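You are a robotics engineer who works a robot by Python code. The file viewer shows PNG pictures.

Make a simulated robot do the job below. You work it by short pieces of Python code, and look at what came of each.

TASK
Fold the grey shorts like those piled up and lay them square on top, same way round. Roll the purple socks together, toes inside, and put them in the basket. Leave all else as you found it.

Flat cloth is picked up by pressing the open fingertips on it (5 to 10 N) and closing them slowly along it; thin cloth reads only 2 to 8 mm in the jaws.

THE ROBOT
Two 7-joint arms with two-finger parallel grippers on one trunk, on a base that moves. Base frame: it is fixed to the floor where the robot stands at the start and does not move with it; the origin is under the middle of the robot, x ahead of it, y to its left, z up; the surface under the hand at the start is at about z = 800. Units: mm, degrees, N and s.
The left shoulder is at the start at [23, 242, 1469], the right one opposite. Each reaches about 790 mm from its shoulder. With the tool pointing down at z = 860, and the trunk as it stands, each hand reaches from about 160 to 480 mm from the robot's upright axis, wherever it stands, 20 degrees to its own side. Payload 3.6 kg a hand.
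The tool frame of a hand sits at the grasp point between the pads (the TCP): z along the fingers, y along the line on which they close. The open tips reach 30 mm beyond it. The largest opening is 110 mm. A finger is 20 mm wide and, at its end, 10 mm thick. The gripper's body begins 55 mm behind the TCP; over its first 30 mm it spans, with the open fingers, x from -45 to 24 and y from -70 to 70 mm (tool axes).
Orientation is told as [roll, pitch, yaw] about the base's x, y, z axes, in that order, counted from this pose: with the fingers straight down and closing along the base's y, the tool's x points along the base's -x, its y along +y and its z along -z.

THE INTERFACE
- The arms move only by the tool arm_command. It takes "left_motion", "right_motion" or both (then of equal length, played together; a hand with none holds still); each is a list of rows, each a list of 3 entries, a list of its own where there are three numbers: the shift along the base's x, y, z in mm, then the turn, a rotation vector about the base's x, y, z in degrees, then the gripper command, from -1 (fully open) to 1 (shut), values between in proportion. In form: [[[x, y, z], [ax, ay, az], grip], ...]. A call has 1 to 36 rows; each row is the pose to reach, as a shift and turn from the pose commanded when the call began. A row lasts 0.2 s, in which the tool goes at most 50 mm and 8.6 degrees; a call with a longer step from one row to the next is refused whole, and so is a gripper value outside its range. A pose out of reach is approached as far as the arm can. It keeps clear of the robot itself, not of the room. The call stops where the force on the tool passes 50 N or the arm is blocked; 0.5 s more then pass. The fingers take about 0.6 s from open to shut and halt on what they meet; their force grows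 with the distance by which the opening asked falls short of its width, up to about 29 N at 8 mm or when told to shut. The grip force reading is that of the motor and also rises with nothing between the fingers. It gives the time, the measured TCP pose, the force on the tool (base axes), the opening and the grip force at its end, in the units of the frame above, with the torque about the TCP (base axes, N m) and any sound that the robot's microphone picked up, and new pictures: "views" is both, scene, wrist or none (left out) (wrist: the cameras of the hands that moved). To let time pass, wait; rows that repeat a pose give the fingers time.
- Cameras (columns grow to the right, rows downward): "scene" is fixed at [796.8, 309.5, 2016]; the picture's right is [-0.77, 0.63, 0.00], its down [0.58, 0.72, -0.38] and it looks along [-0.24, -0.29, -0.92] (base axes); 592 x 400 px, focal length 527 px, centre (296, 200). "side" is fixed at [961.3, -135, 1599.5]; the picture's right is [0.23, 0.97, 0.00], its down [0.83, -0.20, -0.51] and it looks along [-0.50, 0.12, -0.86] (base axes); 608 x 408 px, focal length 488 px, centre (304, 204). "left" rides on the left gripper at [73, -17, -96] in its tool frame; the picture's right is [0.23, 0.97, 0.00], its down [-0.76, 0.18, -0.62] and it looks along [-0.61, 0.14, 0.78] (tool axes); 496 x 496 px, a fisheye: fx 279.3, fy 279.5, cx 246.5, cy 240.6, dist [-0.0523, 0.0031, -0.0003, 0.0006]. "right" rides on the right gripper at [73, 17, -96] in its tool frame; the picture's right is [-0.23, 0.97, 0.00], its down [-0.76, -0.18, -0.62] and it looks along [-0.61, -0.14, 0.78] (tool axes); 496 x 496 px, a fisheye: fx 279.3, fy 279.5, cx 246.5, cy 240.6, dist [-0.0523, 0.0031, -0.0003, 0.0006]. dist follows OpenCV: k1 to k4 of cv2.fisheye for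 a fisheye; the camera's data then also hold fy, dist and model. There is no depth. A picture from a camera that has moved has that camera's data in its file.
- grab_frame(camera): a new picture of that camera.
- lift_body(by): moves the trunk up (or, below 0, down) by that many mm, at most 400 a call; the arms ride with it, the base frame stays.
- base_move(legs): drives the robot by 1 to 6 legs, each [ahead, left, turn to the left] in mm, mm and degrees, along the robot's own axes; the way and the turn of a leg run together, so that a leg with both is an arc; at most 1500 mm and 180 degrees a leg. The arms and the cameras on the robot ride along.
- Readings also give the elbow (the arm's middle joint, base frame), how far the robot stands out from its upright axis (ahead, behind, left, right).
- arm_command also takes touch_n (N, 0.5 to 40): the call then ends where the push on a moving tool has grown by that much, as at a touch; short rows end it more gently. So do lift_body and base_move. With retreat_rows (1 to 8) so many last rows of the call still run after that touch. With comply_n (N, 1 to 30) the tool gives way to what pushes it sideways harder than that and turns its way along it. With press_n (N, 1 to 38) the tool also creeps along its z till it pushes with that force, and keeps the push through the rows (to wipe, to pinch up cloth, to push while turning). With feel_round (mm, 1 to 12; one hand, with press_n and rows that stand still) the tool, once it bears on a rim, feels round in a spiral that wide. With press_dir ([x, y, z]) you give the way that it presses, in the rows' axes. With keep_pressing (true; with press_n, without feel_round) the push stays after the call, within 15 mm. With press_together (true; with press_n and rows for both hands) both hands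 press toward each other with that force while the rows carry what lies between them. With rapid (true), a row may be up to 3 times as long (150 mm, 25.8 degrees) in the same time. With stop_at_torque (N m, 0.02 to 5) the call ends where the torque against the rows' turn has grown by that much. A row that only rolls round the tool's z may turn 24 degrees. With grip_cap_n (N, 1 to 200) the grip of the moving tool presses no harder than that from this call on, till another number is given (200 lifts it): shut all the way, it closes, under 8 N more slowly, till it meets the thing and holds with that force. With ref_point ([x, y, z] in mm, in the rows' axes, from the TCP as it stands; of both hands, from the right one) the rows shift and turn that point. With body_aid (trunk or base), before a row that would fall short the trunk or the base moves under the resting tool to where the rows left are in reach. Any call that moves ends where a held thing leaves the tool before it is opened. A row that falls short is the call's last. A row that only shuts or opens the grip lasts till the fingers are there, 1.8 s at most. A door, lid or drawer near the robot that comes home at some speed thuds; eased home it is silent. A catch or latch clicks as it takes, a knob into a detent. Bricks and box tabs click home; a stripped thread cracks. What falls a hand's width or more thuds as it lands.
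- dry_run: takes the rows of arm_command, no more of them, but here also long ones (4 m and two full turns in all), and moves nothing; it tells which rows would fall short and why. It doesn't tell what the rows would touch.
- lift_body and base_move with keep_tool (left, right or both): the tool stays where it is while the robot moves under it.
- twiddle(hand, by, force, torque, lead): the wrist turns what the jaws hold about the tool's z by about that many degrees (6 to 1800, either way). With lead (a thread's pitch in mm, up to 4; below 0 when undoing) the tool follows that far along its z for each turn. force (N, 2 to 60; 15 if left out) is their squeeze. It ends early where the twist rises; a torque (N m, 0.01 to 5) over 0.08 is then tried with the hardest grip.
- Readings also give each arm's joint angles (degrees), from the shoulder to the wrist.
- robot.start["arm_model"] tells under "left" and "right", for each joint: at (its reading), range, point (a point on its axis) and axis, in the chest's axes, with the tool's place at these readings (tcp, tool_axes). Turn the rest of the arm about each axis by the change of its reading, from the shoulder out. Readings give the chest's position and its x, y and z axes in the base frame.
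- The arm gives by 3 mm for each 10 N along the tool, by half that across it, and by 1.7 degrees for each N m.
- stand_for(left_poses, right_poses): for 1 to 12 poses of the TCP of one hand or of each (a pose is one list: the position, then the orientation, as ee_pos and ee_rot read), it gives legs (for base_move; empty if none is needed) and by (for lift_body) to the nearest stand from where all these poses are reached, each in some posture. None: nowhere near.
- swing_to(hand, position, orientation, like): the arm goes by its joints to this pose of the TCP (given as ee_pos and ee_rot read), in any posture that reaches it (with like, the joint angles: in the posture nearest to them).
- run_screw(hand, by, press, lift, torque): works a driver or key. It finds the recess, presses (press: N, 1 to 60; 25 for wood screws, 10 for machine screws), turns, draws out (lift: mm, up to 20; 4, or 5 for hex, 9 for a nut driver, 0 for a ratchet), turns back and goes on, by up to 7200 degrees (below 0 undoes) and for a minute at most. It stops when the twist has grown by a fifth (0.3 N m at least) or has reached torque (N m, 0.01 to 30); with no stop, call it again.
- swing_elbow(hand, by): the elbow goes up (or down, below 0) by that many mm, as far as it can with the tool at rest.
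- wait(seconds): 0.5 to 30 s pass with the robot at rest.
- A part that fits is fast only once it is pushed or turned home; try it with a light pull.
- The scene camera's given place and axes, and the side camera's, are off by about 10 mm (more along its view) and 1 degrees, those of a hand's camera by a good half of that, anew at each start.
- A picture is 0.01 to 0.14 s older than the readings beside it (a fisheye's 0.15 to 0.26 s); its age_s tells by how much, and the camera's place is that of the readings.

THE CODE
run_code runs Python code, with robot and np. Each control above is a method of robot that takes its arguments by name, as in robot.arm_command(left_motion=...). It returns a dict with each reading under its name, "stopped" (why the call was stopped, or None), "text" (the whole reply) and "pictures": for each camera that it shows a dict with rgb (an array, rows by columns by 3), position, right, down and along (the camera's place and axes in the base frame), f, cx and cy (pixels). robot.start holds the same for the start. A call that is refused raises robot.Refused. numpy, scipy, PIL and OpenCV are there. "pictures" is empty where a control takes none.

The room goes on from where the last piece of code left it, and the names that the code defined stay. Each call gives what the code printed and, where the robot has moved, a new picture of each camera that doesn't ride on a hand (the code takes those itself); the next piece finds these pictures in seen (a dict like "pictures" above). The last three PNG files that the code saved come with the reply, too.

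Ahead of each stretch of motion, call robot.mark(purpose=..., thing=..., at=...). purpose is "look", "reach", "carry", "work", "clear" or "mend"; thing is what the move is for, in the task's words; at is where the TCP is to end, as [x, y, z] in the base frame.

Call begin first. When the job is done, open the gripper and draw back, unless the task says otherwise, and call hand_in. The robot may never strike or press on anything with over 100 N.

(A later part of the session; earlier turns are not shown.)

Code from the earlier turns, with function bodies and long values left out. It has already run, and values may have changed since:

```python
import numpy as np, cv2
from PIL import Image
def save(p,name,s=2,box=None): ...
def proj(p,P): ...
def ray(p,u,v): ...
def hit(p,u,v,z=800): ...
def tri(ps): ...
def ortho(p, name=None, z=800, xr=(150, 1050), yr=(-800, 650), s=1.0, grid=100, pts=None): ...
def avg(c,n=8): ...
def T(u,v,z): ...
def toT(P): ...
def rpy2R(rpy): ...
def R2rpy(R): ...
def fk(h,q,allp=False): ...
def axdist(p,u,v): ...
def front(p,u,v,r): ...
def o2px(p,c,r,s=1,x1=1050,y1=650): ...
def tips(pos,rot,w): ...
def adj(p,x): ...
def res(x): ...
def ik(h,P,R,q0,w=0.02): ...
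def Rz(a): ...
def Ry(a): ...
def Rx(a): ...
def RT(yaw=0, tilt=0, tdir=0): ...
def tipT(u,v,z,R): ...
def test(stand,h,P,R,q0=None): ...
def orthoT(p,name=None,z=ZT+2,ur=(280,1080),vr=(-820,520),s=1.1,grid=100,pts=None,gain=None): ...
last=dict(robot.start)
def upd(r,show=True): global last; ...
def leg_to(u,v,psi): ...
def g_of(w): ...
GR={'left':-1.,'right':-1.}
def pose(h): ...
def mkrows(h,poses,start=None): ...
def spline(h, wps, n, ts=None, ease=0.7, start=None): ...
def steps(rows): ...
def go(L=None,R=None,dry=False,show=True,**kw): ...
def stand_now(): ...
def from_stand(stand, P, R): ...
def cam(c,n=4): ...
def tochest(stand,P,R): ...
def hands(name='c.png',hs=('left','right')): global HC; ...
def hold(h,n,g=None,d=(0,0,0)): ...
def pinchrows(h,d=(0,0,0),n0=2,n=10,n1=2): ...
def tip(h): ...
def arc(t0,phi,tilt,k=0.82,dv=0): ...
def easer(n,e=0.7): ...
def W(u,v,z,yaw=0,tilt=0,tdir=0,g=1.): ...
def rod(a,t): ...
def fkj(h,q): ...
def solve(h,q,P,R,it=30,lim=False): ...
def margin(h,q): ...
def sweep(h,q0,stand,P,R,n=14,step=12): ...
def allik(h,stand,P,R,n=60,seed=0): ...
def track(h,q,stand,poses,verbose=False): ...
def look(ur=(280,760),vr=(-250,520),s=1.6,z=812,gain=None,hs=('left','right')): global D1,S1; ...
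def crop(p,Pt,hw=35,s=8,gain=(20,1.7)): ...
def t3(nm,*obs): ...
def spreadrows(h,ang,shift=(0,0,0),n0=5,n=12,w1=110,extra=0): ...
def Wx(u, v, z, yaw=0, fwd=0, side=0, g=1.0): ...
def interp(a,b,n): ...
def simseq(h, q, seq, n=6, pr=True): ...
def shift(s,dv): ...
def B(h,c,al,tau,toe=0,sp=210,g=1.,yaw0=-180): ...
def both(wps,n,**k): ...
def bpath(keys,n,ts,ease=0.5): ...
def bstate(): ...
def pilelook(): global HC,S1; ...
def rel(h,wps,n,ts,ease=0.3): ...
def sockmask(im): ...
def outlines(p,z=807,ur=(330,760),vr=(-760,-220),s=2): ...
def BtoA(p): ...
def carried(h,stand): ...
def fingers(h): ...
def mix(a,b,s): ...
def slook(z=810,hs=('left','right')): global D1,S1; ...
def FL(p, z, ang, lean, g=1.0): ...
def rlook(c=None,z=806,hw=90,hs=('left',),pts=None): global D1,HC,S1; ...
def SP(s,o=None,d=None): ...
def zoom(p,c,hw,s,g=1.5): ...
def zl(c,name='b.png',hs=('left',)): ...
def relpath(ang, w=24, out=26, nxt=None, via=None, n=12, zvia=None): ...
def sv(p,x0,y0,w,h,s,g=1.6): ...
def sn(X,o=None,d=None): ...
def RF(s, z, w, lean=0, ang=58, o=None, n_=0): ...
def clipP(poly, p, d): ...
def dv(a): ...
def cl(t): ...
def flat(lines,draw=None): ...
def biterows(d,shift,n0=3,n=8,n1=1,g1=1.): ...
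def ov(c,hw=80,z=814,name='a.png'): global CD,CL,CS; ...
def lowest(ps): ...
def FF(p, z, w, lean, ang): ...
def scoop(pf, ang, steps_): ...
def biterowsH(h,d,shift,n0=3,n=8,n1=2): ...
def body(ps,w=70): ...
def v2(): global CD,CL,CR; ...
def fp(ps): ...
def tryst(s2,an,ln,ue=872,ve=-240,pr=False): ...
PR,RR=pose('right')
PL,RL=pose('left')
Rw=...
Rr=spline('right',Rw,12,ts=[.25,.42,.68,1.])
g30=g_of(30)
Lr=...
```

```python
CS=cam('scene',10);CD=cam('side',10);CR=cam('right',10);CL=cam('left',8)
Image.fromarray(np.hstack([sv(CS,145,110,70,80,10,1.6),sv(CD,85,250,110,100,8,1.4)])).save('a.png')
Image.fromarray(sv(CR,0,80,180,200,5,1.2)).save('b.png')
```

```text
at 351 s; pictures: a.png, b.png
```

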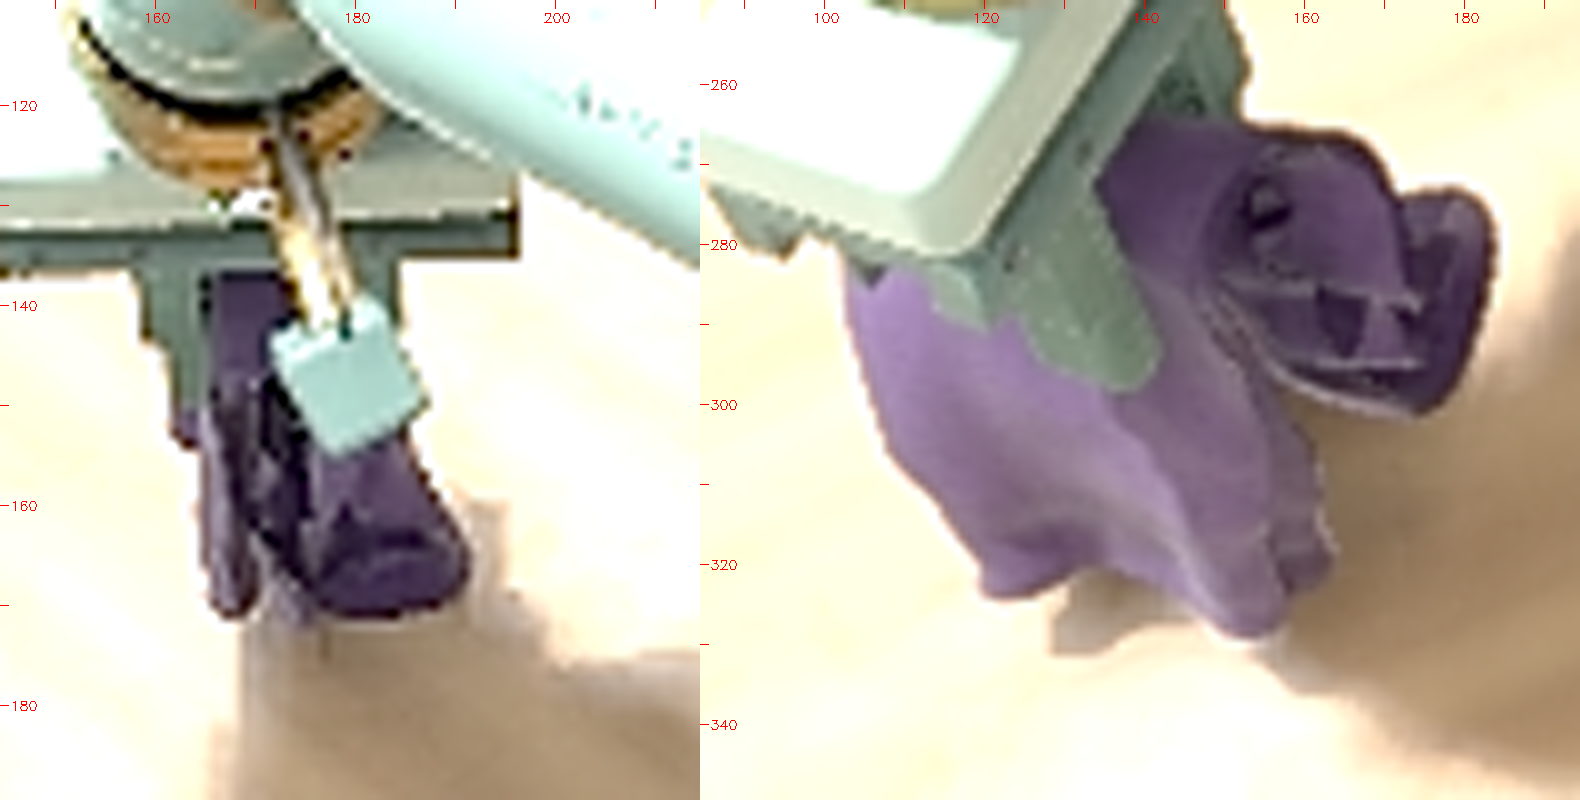

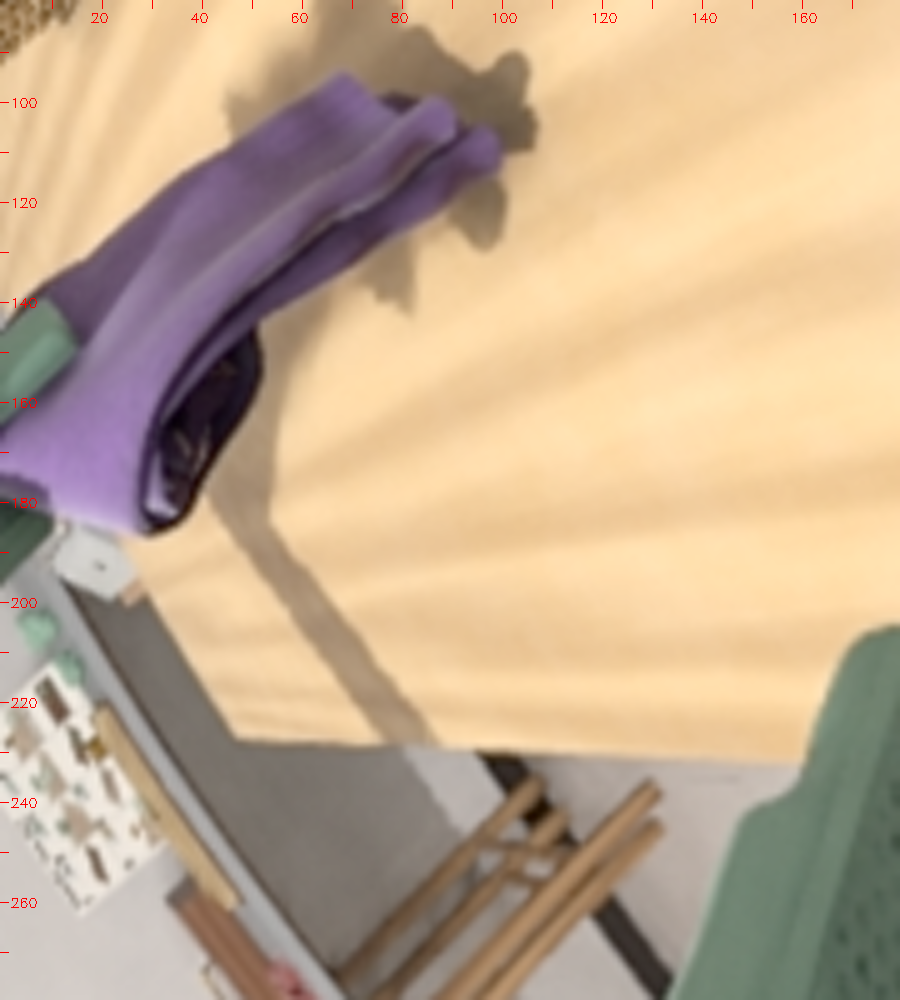

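```python
t3('cuff A',(CD,121,323),(CR,87,103));t3('cuff B',(CD,153,328),(CR,68,95));t3('cuff B2',(CD,153,328),(CS,167,170))
t3('roll corner',(CD,181,276),(CS,190,166));t3('roll corner2',(CD,174,301),(CS,177,170))
print(tip('left'),stand_now())
st=stand_now();qL=np.array(last['left_joint angles']);qR=np.array(last['right_joint angles'])
for s2 in [(150,-375,-20.3),(165,-375,-20.3),(165,-400,-20.3),(170,-350,-20.3)]:
    S=(*s2,1224.6);pc_=carried('left',S)
    q,res=simseq('left',qL,[(S,pc_),(S,FL((735,-235),915,178,11)),(S,FL((830,-235),900,178,11)),(S,FL((865,-235),822,178,11))],pr=False)
    print(s2,np.round(toT(pc_[0])),np.round(toT(carried('right',S)[0])),[x[0] for x in res],res[-1][1:])
```

```text
cuff A [ 559. -501.  830.] [0.5 0.5]
cuff B [ 591. -458.  831.] [1.6 1.6]
cuff B2 [ 590. -457.  833.] [0.6 0.6]
roll corner [ 567. -383.  915.] [1.9 1.9]
roll corner2 [ 590. -407.  896.] [0.3 0.3]
[ 559.37966197 -440.14501865  930.29213893] (np.float64(62.16045532766967), np.float64(-475.8728798675722), -20.3, 1224.7)
(150, -375, -20.3) [ 644. -336.  960.] [ 526. -659.  931.] [30, 44, 49] ([67, 36, -65, 51, 86, -84, -34], [571, -105, 1099])
(165, -375, -20.3) [ 659. -336.  960.] [ 541. -659.  931.] [30, 41, 56] ([65, 39, -66, 58, 86, -85, -29], [581, -87, 1097])
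(165, -400, -20.3) [ 659. -361.  960.] [ 541. -684.  931.] [29, 40, 57] ([64, 42, -65, 59, 87, -84, -32], [576, -96, 1099])
(170, -350, -20.3) [ 664. -311.  960.] [ 546. -634.  931.] [30, 41, 57] ([66, 36, -67, 59, 85, -86, -26], [588, -74, 1096])
at 351 s; pictures: none, as the robot has not moved
```

```python
S=(165,-375,-20.3,1224.6)
robot.mark(purpose='carry',thing='purple socks',at=carried('left',S)[0].tolist())
lg=leg_to(*S[:3]);print(lg)
r=upd(robot.base_move(legs=[lg]))
print(tip('left'))
zl((660,-340,905),'a.png',hs=('left','right'))
```

```text
[61.45567268577765, 130.28626226862303, -8.881784197001252e-16]
t 353.2 stopped: None
  left T [ 659.4 -334.6  959.1] rot [7.9, -0.2, -122.2] F [0.0, -0.5, -0.5] w 28.5 gf 0.7 q [69, 49, -71, 115, 103, -108, -19] elb [ 572.  -36. 1129.]
  right T [ 541.5 -657.5  930.7] rot [-29.8, 0.2, -174.1] F [0.0, -0.1, -0.3] w 69.4 gf 0.1 q [77, 46, -87, 101, 119, -74, -124] elb [ 281. -894. 1144.]
  base [ 166. -377.] -19.9 chest z 1224.5
[ 662.25745627 -337.57148994  929.38489714]
at 355 s; pictures: scene, side, a.png
```

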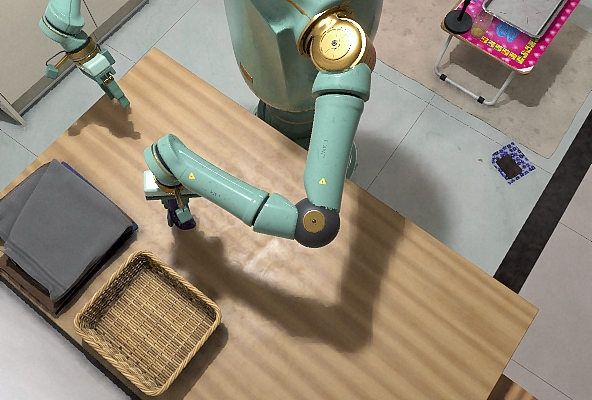

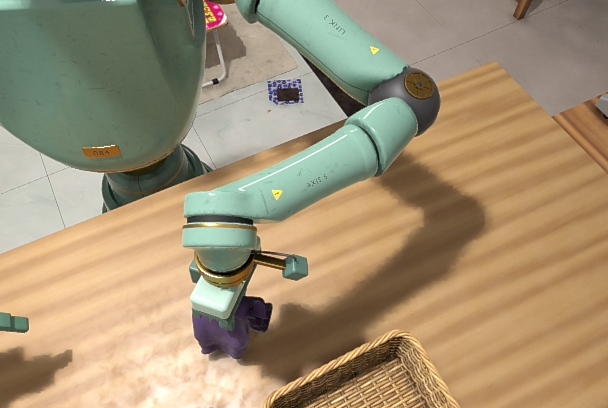

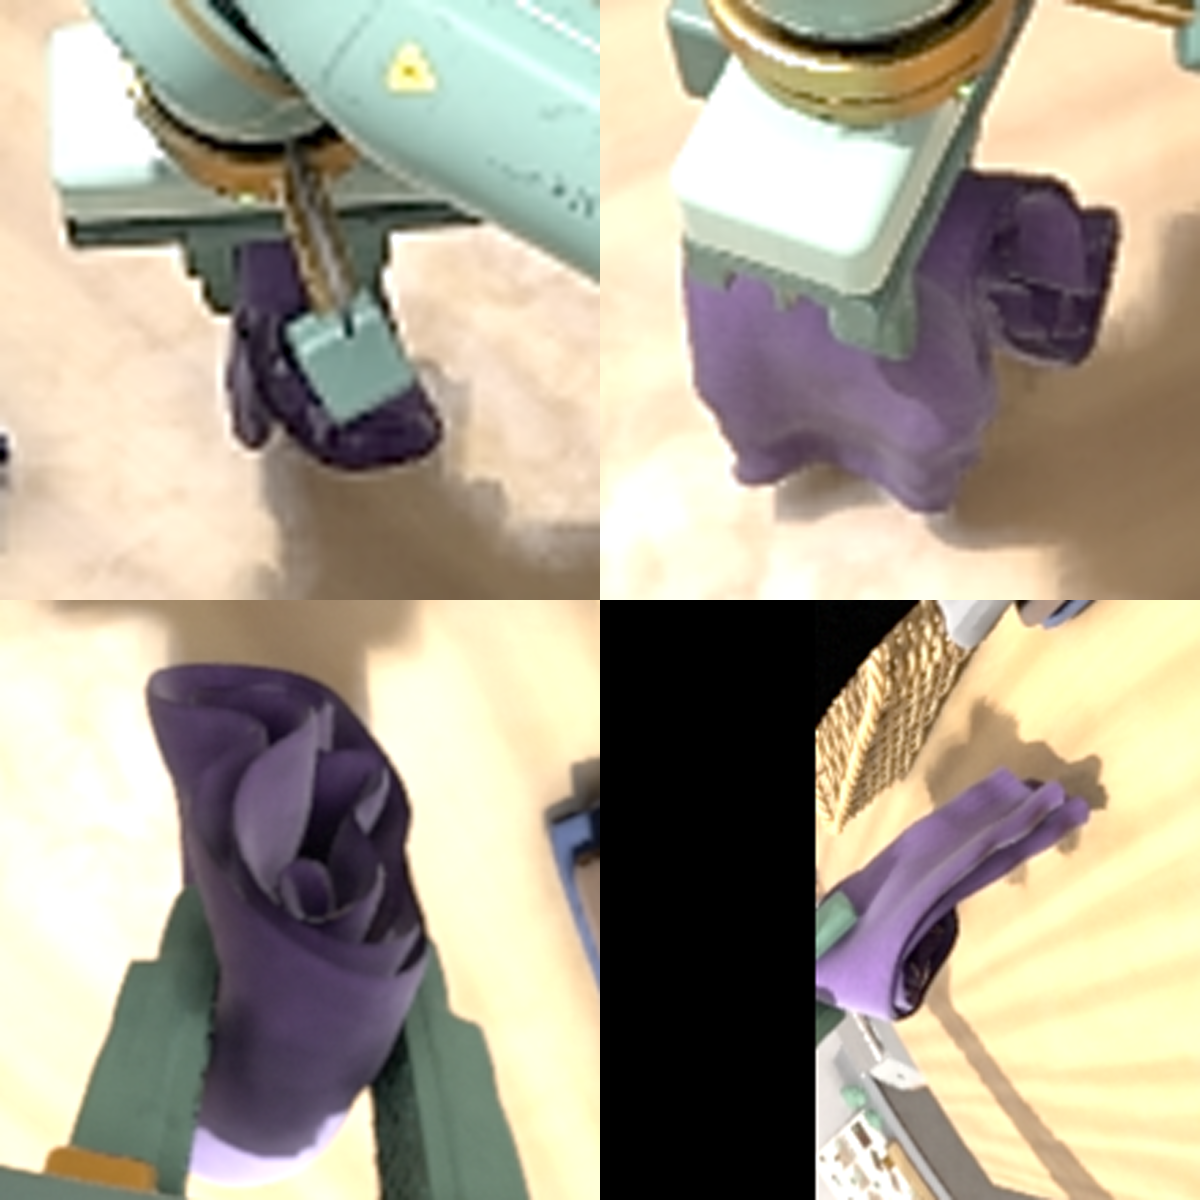

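```python
Lr=spline('left',[FL((700,-250),922,170,9,g30),FL((750,-232),916,178,9,g30),FL((812,-232),911,178,9,g30)],14,ts=[.45,.68,1.])
go(Lr,dry=True)
robot.mark(purpose='carry',thing='purple socks',at=FL((858,-232),826,178,11)[0].tolist())
go(Lr)
print(tip('left'))
zl((800,-232,885),'a.png',hs=('left','right'))
```

```text
{'left_motion': (np.float64(24.1), np.float64(6.6))} every row is in reach
t 357.9 stopped: None
  left T [ 806.9 -231.8  940.8] rot [9.1, -0.1, -78.9] F [-0.6, -0.6, -0.3] w 28.5 gf 0.5 q [70, 51, -67, 84, 98, -101, -10] elb [ 570.  -27. 1136.]
  right T [ 541.  -657.9  930.8] rot [-29.8, 0.2, -174.1] F [0.0, -0.2, -0.3] w 69.4 gf 0.1 q [77, 46, -87, 101, 119, -74, -124] elb [ 281. -894. 1144.]
  base [ 166. -377.] -20.0 chest z 1224.7
  NOTE ["left joints allow a turn about the tool's z of: [160.0, -180.0]"]
[ 811.59815719 -232.0252836   911.17763091]
at 362 s; pictures: scene, side, a.png
```

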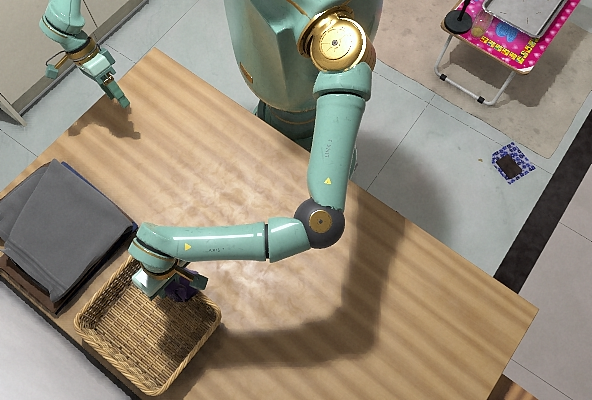

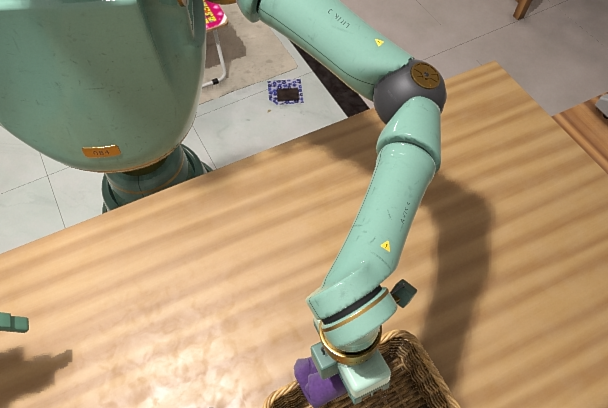

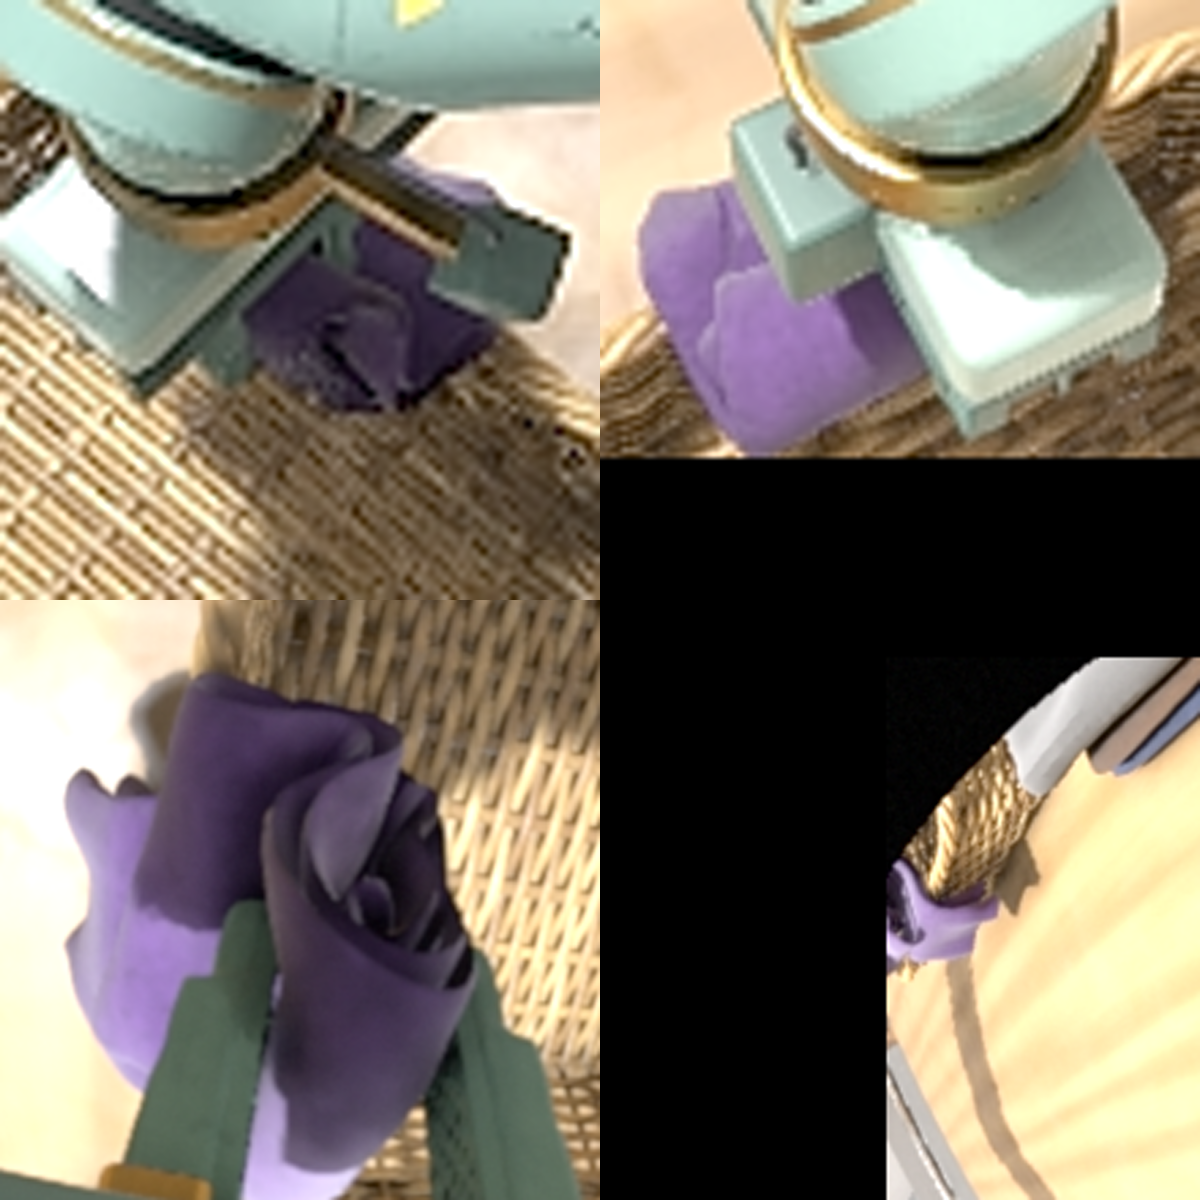

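```python
CS=cam('scene',8);CD=cam('side',8);CR=cam('right',8);CL=cam('left',8)
Image.fromarray(np.hstack([sv(CS,150,250,70,70,11,1.6),sv(CD,275,338,80,70,11,1.4)])).save('a.png')
Image.fromarray(np.hstack([sv(CR,0,0,120,120,7,1.2),sv(CL,120,80,210,210,4,1.5)])).save('b.png')
```

```text
at 365 s; pictures: a.png, b.png
```

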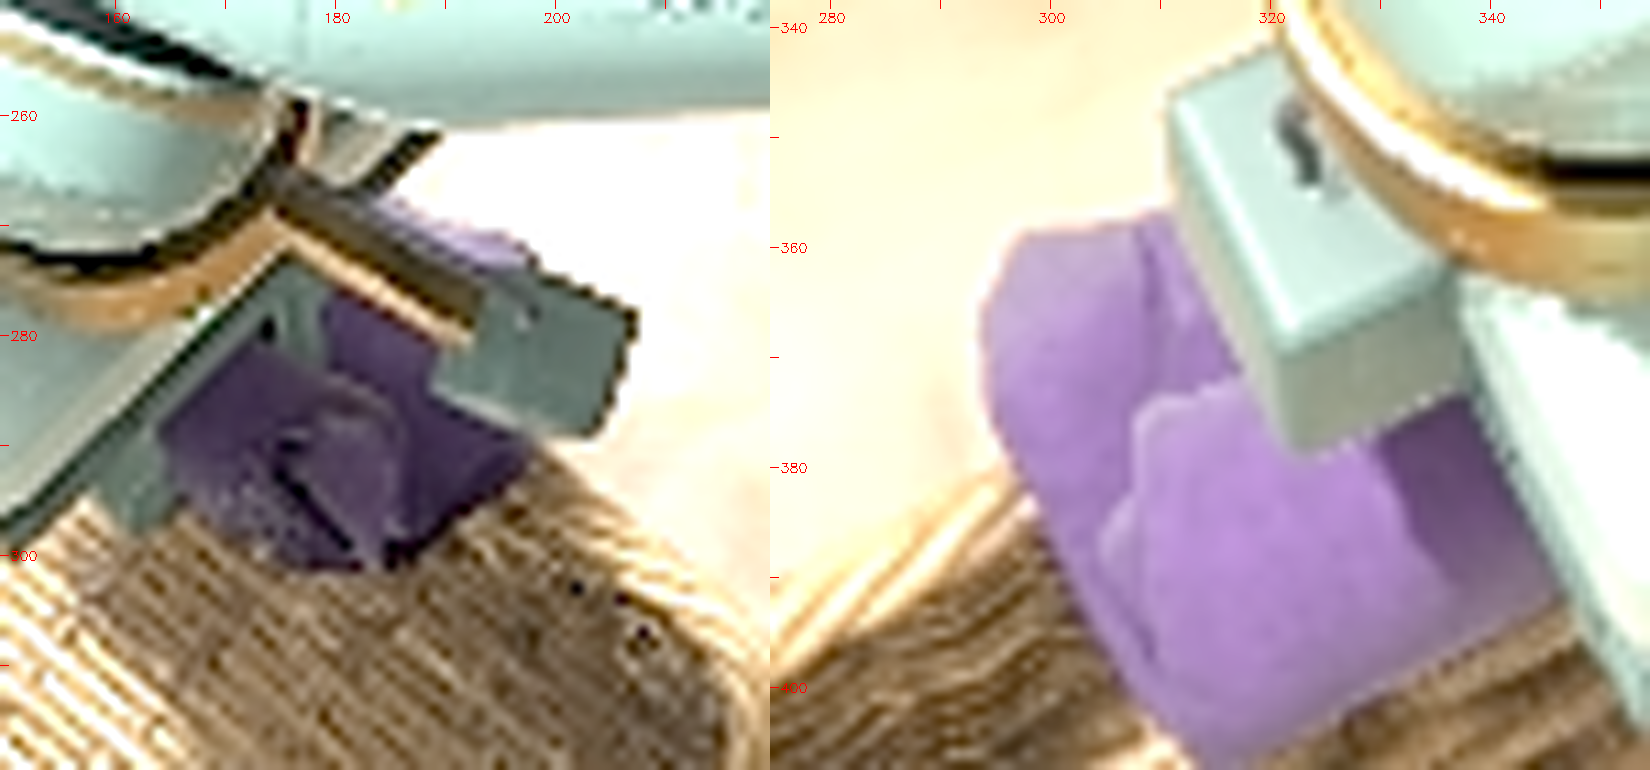

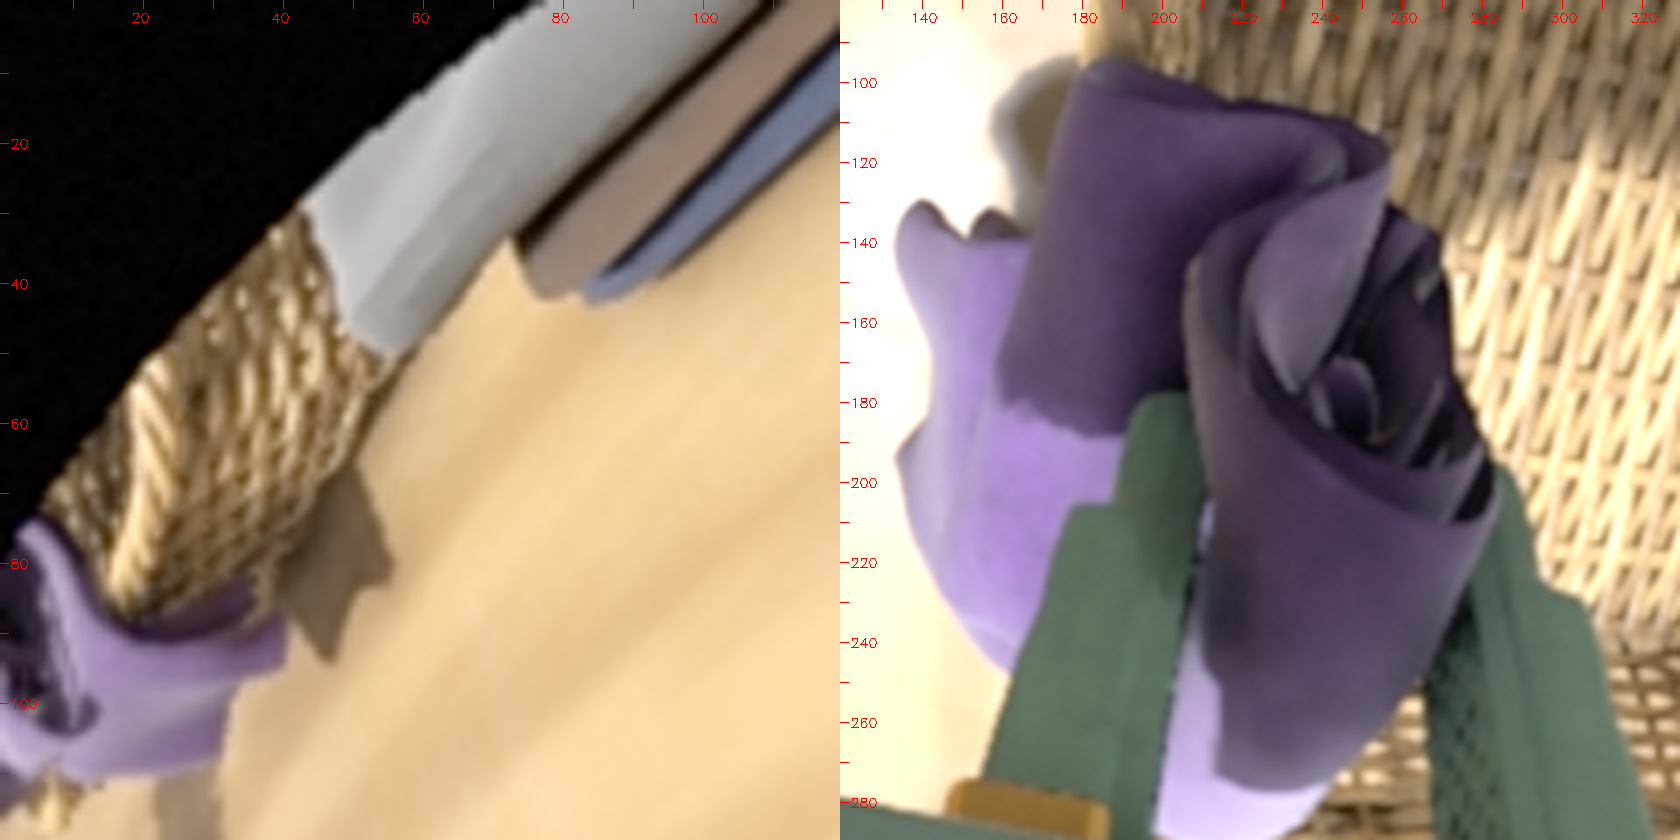

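```python
Lr=spline('left',[FL((835,-232),898,178,9,g30),FL((847,-232),870,178,9,g30),FL((850,-232),830,178,9,g30)],11,ts=[.28,.58,1.])
go(Lr,dry=True);print(lowest(Lr[-1]))
go(Lr)
print(tip('left'))
CS=cam('scene',8);CD=cam('side',8);CL=cam('left',8)
Image.fromarray(np.hstack([sv(CS,135,255,80,80,10,1.8),sv(CD,275,328,90,80,10,1.4)])).save('a.png')
Image.fromarray(sv(CL,100,60,250,240,4,1.8)).save('b.png')
```

```text
{'left_motion': (np.float64(13.1), np.float64(0.0))} every row is in reach
903.0030963977706
t 367.6 stopped: None
  left T [ 845.7 -232.5  860.5] rot [8.8, 0.3, -78.9] F [-0.2, -0.3, 1.0] w 28.5 gf 0.7 q [66, 41, -66, 63, 89, -89, -26] elb [ 578.  -76. 1102.]
  right T [ 541.  -657.9  930.7] rot [-29.8, 0.2, -174.1] F [0.1, -0.2, -0.3] w 69.4 gf 0.1 q [77, 46, -87, 101, 119, -74, -124] elb [ 281. -894. 1144.]
  base [ 166. -377.] -20.0 chest z 1224.7
  NOTE ["left joints allow a turn about the tool's z of: [140.0, -190.0]"]
[ 850.29726891 -232.53660808  830.85355495]
at 371 s; pictures: scene, side, a.png, b.png
```

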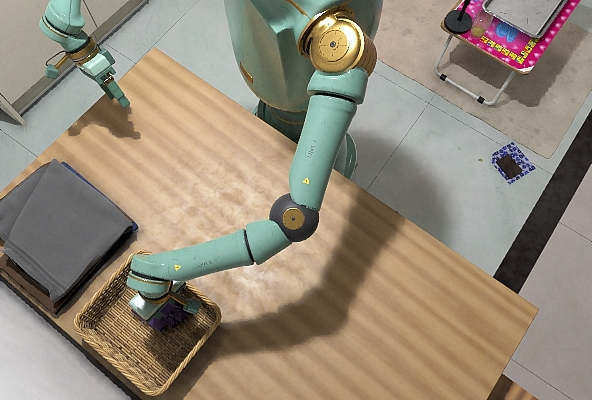

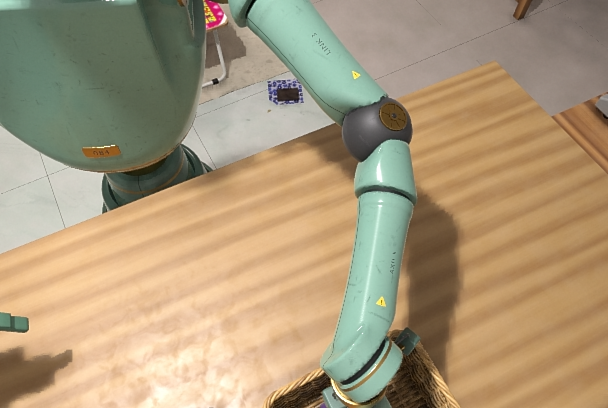

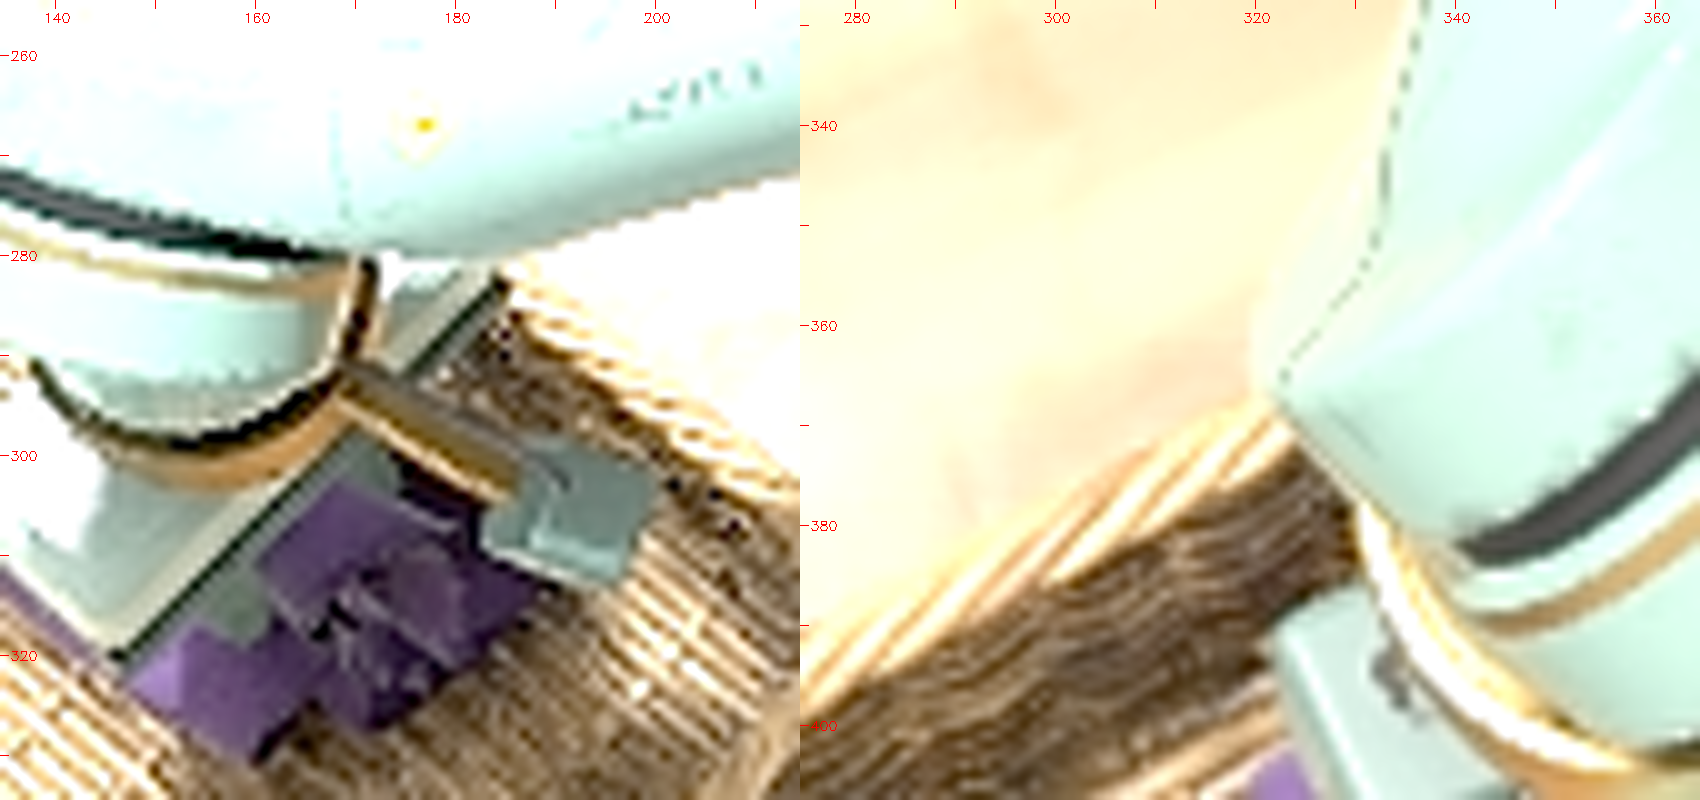

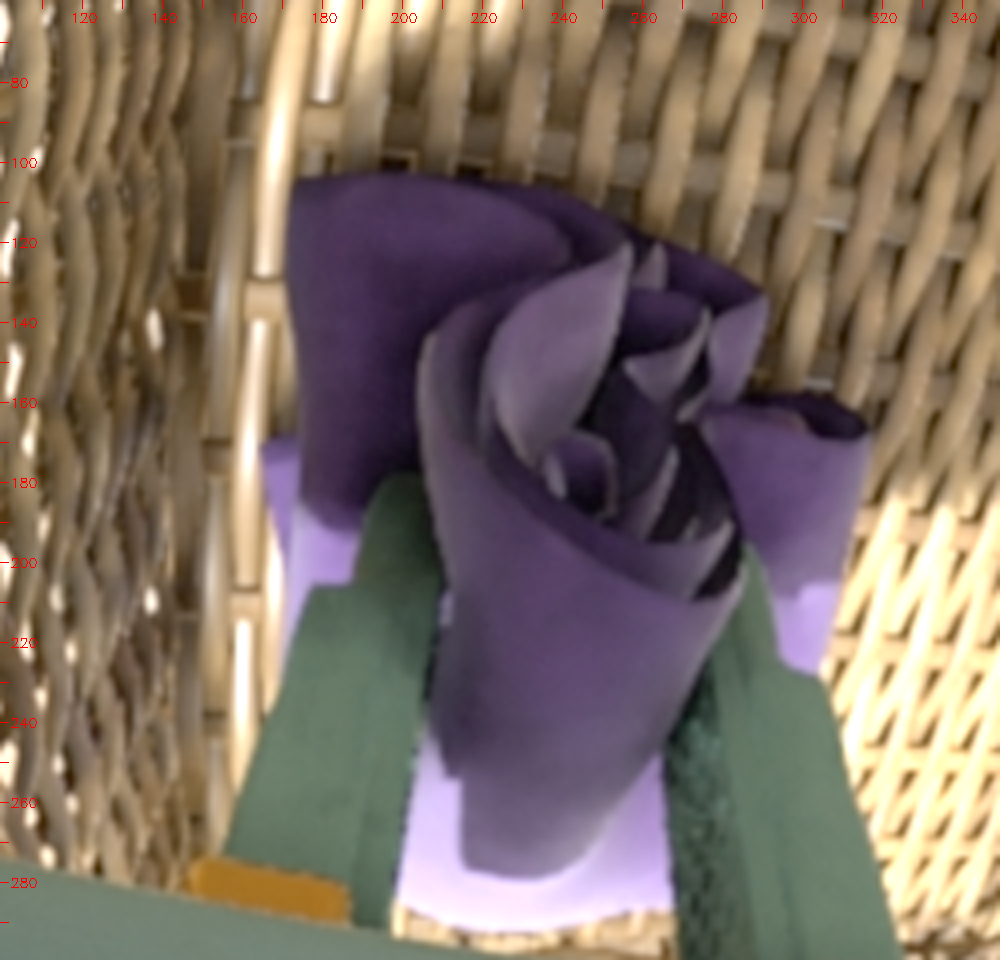

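```python
for nm,x,y,z in [('wall foot',152,200,808),('lobe front',172,110,822),('lobe front2',173,188,822),('cuff',165,172,812),('rear loop',316,168,820),('rear loop2',304,228,820),('far end',230,290,825),('near end',200,103,822)]:
    print(nm,np.round(toT(hit(CL,x,y,z))))
print(np.round(fingers('left')))
Image.fromarray(np.hstack([np.asarray(orthoT(p,None,z=818,ur=(750,950),vr=(-330,-130),s=3.5,grid=20,gain=g,pts=np.array(fingers('left')))) for p,g in((CS,(10,1.7)),(CL,(0,1.8)))])).save('a.png')
```

```text
wall foot [ 798. -248.  808.]
lobe front [ 807. -189.  822.]
lobe front2 [ 811. -231.  822.]
cuff [ 805. -227.  812.]
rear loop [ 887. -211.  820.]
rear loop2 [ 894. -253.  820.]
far end [ 853. -308.  825.]
near end [ 819. -184.  822.]
[[ 836. -242.]
 [ 837. -222.]
 [ 864. -243.]
 [ 865. -223.]]
at 371 s; pictures: a.png
```

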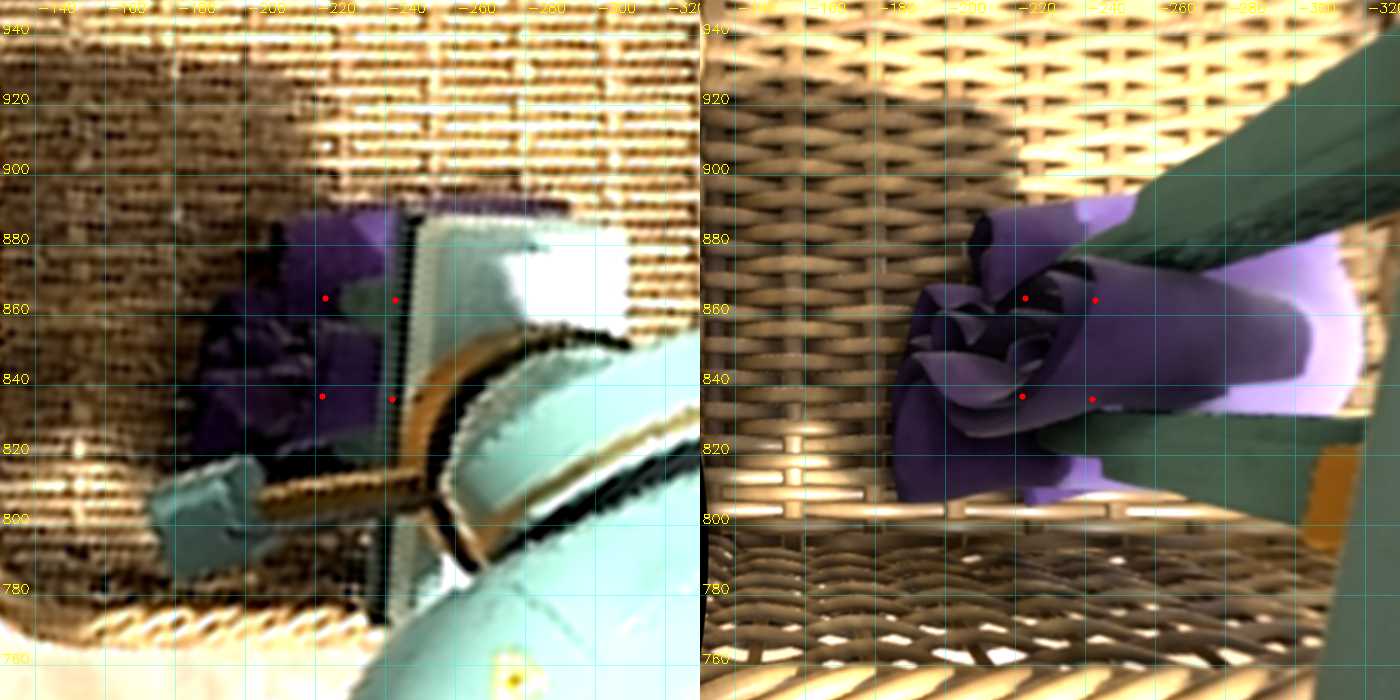

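```python
Lr=spline('left',[FL((850,-232),834,178,9,g_of(38)),FL((852,-232),840,178,8,g_of(54)),FL((855,-232),848,178,7,g_of(76))],8,ts=[.3,.62,1.],ease=0.3)
robot.mark(purpose='clear',thing='purple socks',at=Lr[-1][0].tolist())
go(Lr)
print(tip('left'))
CS=cam('scene',8);CL=cam('left',8)
Image.fromarray(np.hstack([sv(CS,130,265,80,80,12,1.8),sv(CL,100,60,250,240,4,1.8)])).save('b.png')
```

```text
t 372.8 stopped: None
  left T [ 851.  -231.6  876.9] rot [7.4, 0.0, -78.8] F [-0.4, -0.1, 0.3] w 75.5 gf 0.1 q [68, 40, -66, 61, 92, -92, -26] elb [ 583.  -80. 1109.]
  right T [ 541.  -657.9  930.8] rot [-29.8, 0.2, -174.1] F [-0.1, -0.3, -0.3] w 69.4 gf 0.1 q [77, 46, -87, 101, 119, -74, -124] elb [ 281. -894. 1144.]
  base [ 166. -377.] -20.0 chest z 1224.7
  NOTE ["left joints allow a turn about the tool's z of: [140.0, -200.0]"]
[ 854.81526581 -231.7249186   847.14986513]
at 373 s; pictures: scene, side, b.png
```

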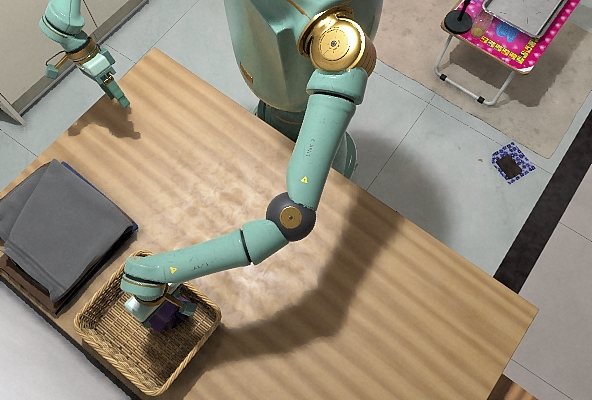

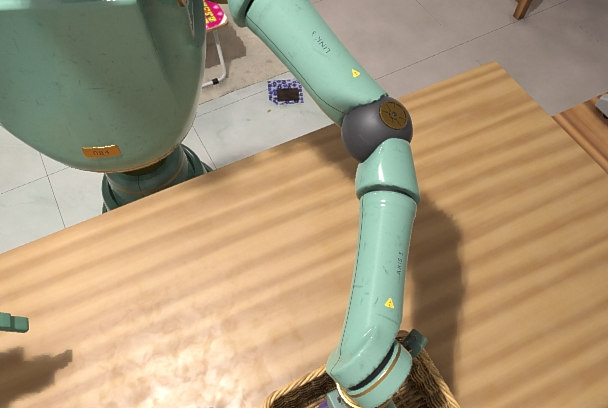

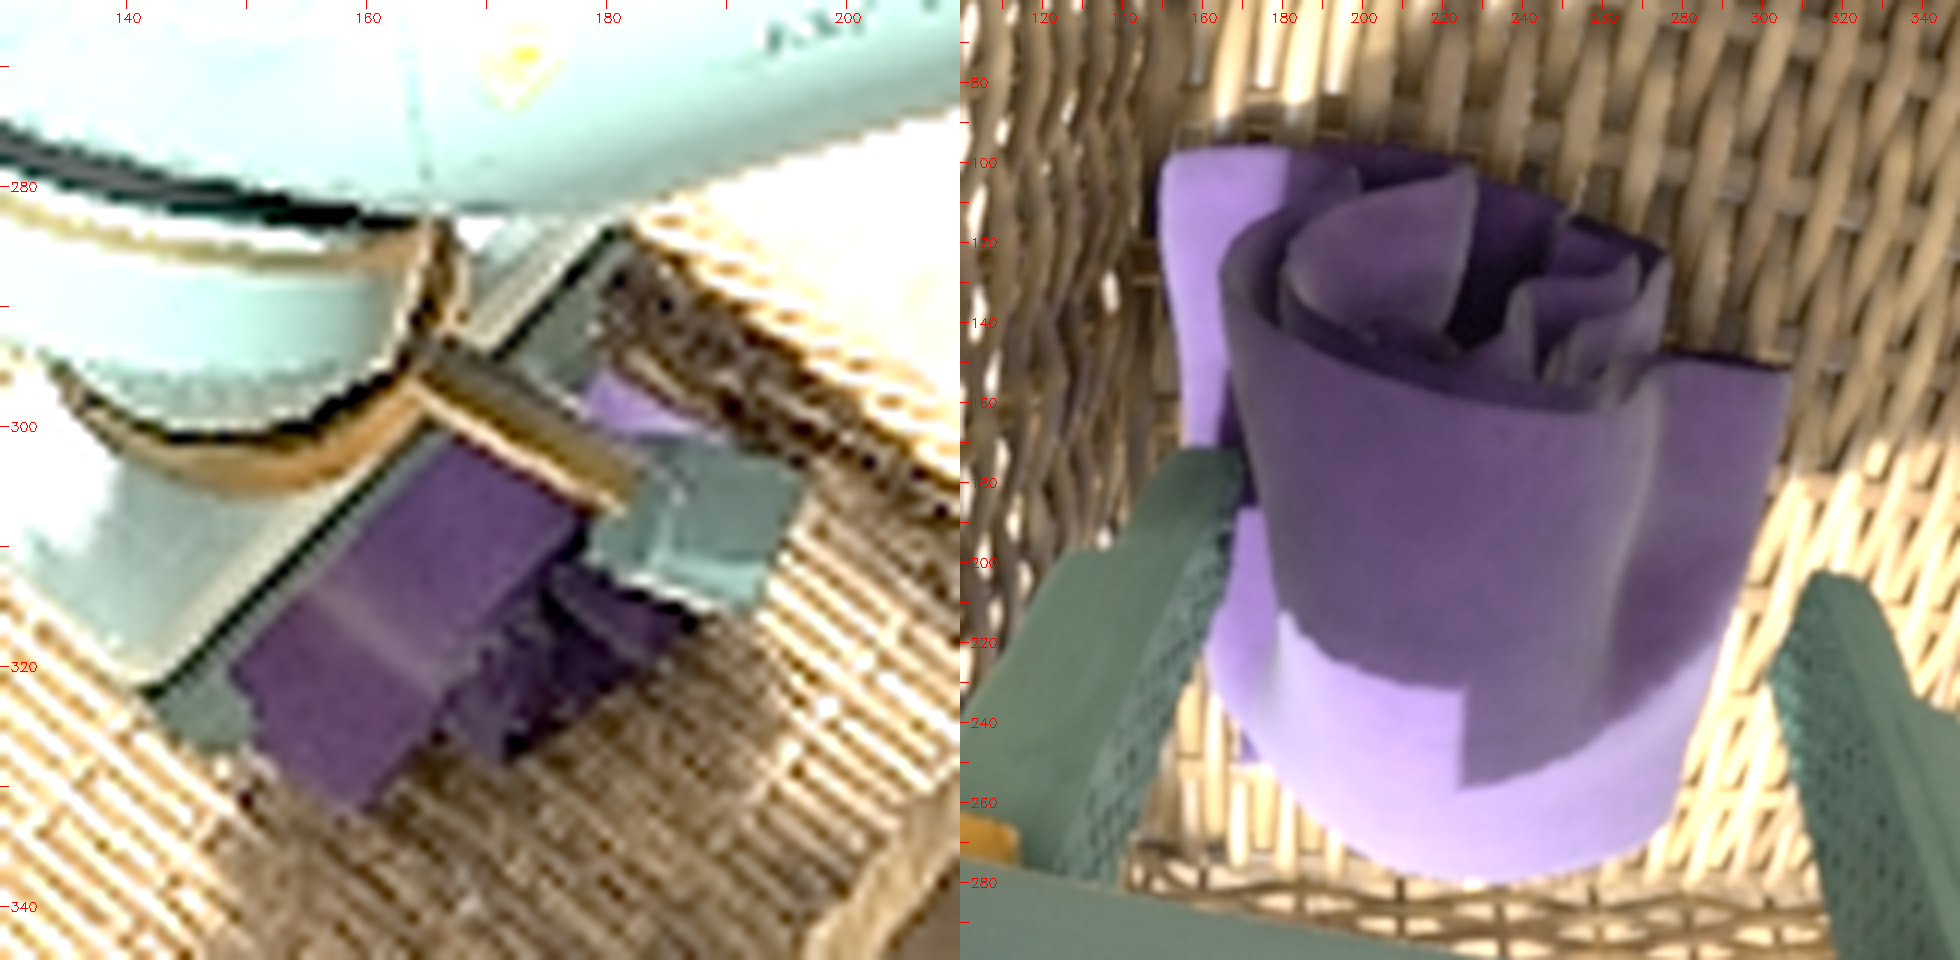

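```python
Lr=spline('left',[FL((851,-231),885,178,7,g_of(78)),FL((835,-220),925,177,7,g_of(95)),FL((690,-170),965,168,5,-1.)],13,ts=[.25,.48,1.])
go(Lr,dry=True)
robot.mark(purpose='clear',thing='purple socks',at=Lr[-1][0].tolist())
go(Lr)
print(tip('left'))
CS=cam('scene',12);CL=cam('left',8);CD=cam('side',8)
x,y=proj(CL,T(850,-240,830));print(x,y)
Image.fromarray(np.hstack([sv(CS,125,270,80,80,12,1.6),sv(CL,int(min(x-60,375)),int(max(y-60,0)),120,120,8,1.6)])).save('b.png')
Image.fromarray(orthoT(CS,None,z=860,ur=(680,1040),vr=(-780,-60),s=2,grid=50,gain=(10,1.4))and np.asarray(orthoT(CS,None,z=860,ur=(680,1040),vr=(-780,-60),s=2,grid=50,gain=(10,1.4)))).save('a.png')
```

```text
{'left_motion': (np.float64(29.4), np.float64(1.8))} every row is in reach
t 376.2 stopped: None
  left T [ 687.2 -169.4  995.5] rot [4.9, -0.3, -89.0] F [0.0, -0.4, 0.3] w 108.5 gf 0.0 q [68, 74, -64, 116, 113, -107, -8] elb [ 502.   69. 1181.]
  right T [ 540.9 -657.9  930.8] rot [-29.8, 0.2, -174.1] F [-0.1, -0.2, -0.3] w 69.4 gf 0.2 q [77, 46, -87, 101, 119, -74, -124] elb [ 281. -894. 1144.]
  base [ 166. -377.] -20.0 chest z 1224.7
  NOTE ["left joints allow a turn about the tool's z of: [170.0, -180.0]"]
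[ 689.67037076 -170.05188616  965.61005084]
369.1683361895575 191.22885783441578
Traceback (most recent call last):
  File "code156", line 9, in <module>
    Image.fromarray(orthoT(CS,None,z=860,ur=(680,1040),vr=(-780,-60),s=2,grid=50,gain=(10,1.4))and np.asarray(orthoT(CS,None,z=860,ur=(680,1040),vr=(-780,-60),s=2,grid=50,gain=(10,1.4)))).save('a.png')
                    ^^^^^^^^^^^^^^^^^^^^^^^^^^^^^^^^^^^^^^^^^^^^^^^^^^^^^^^^^^^^^^^^^^^^^^^^^^^^^^^^^^^^^^^^^^^^^^^^^^^^^^^^^^^^^^^^^^^^^^^^^^^^^^^^^^^^^^^^^^^^^^^^^^^^^^^^^^^^^^^^^^^^^^
ValueError: The truth value of an array with more than one element is ambiguous. Use a.any() or a.all()
at 376 s; pictures: scene, side, b.png
```

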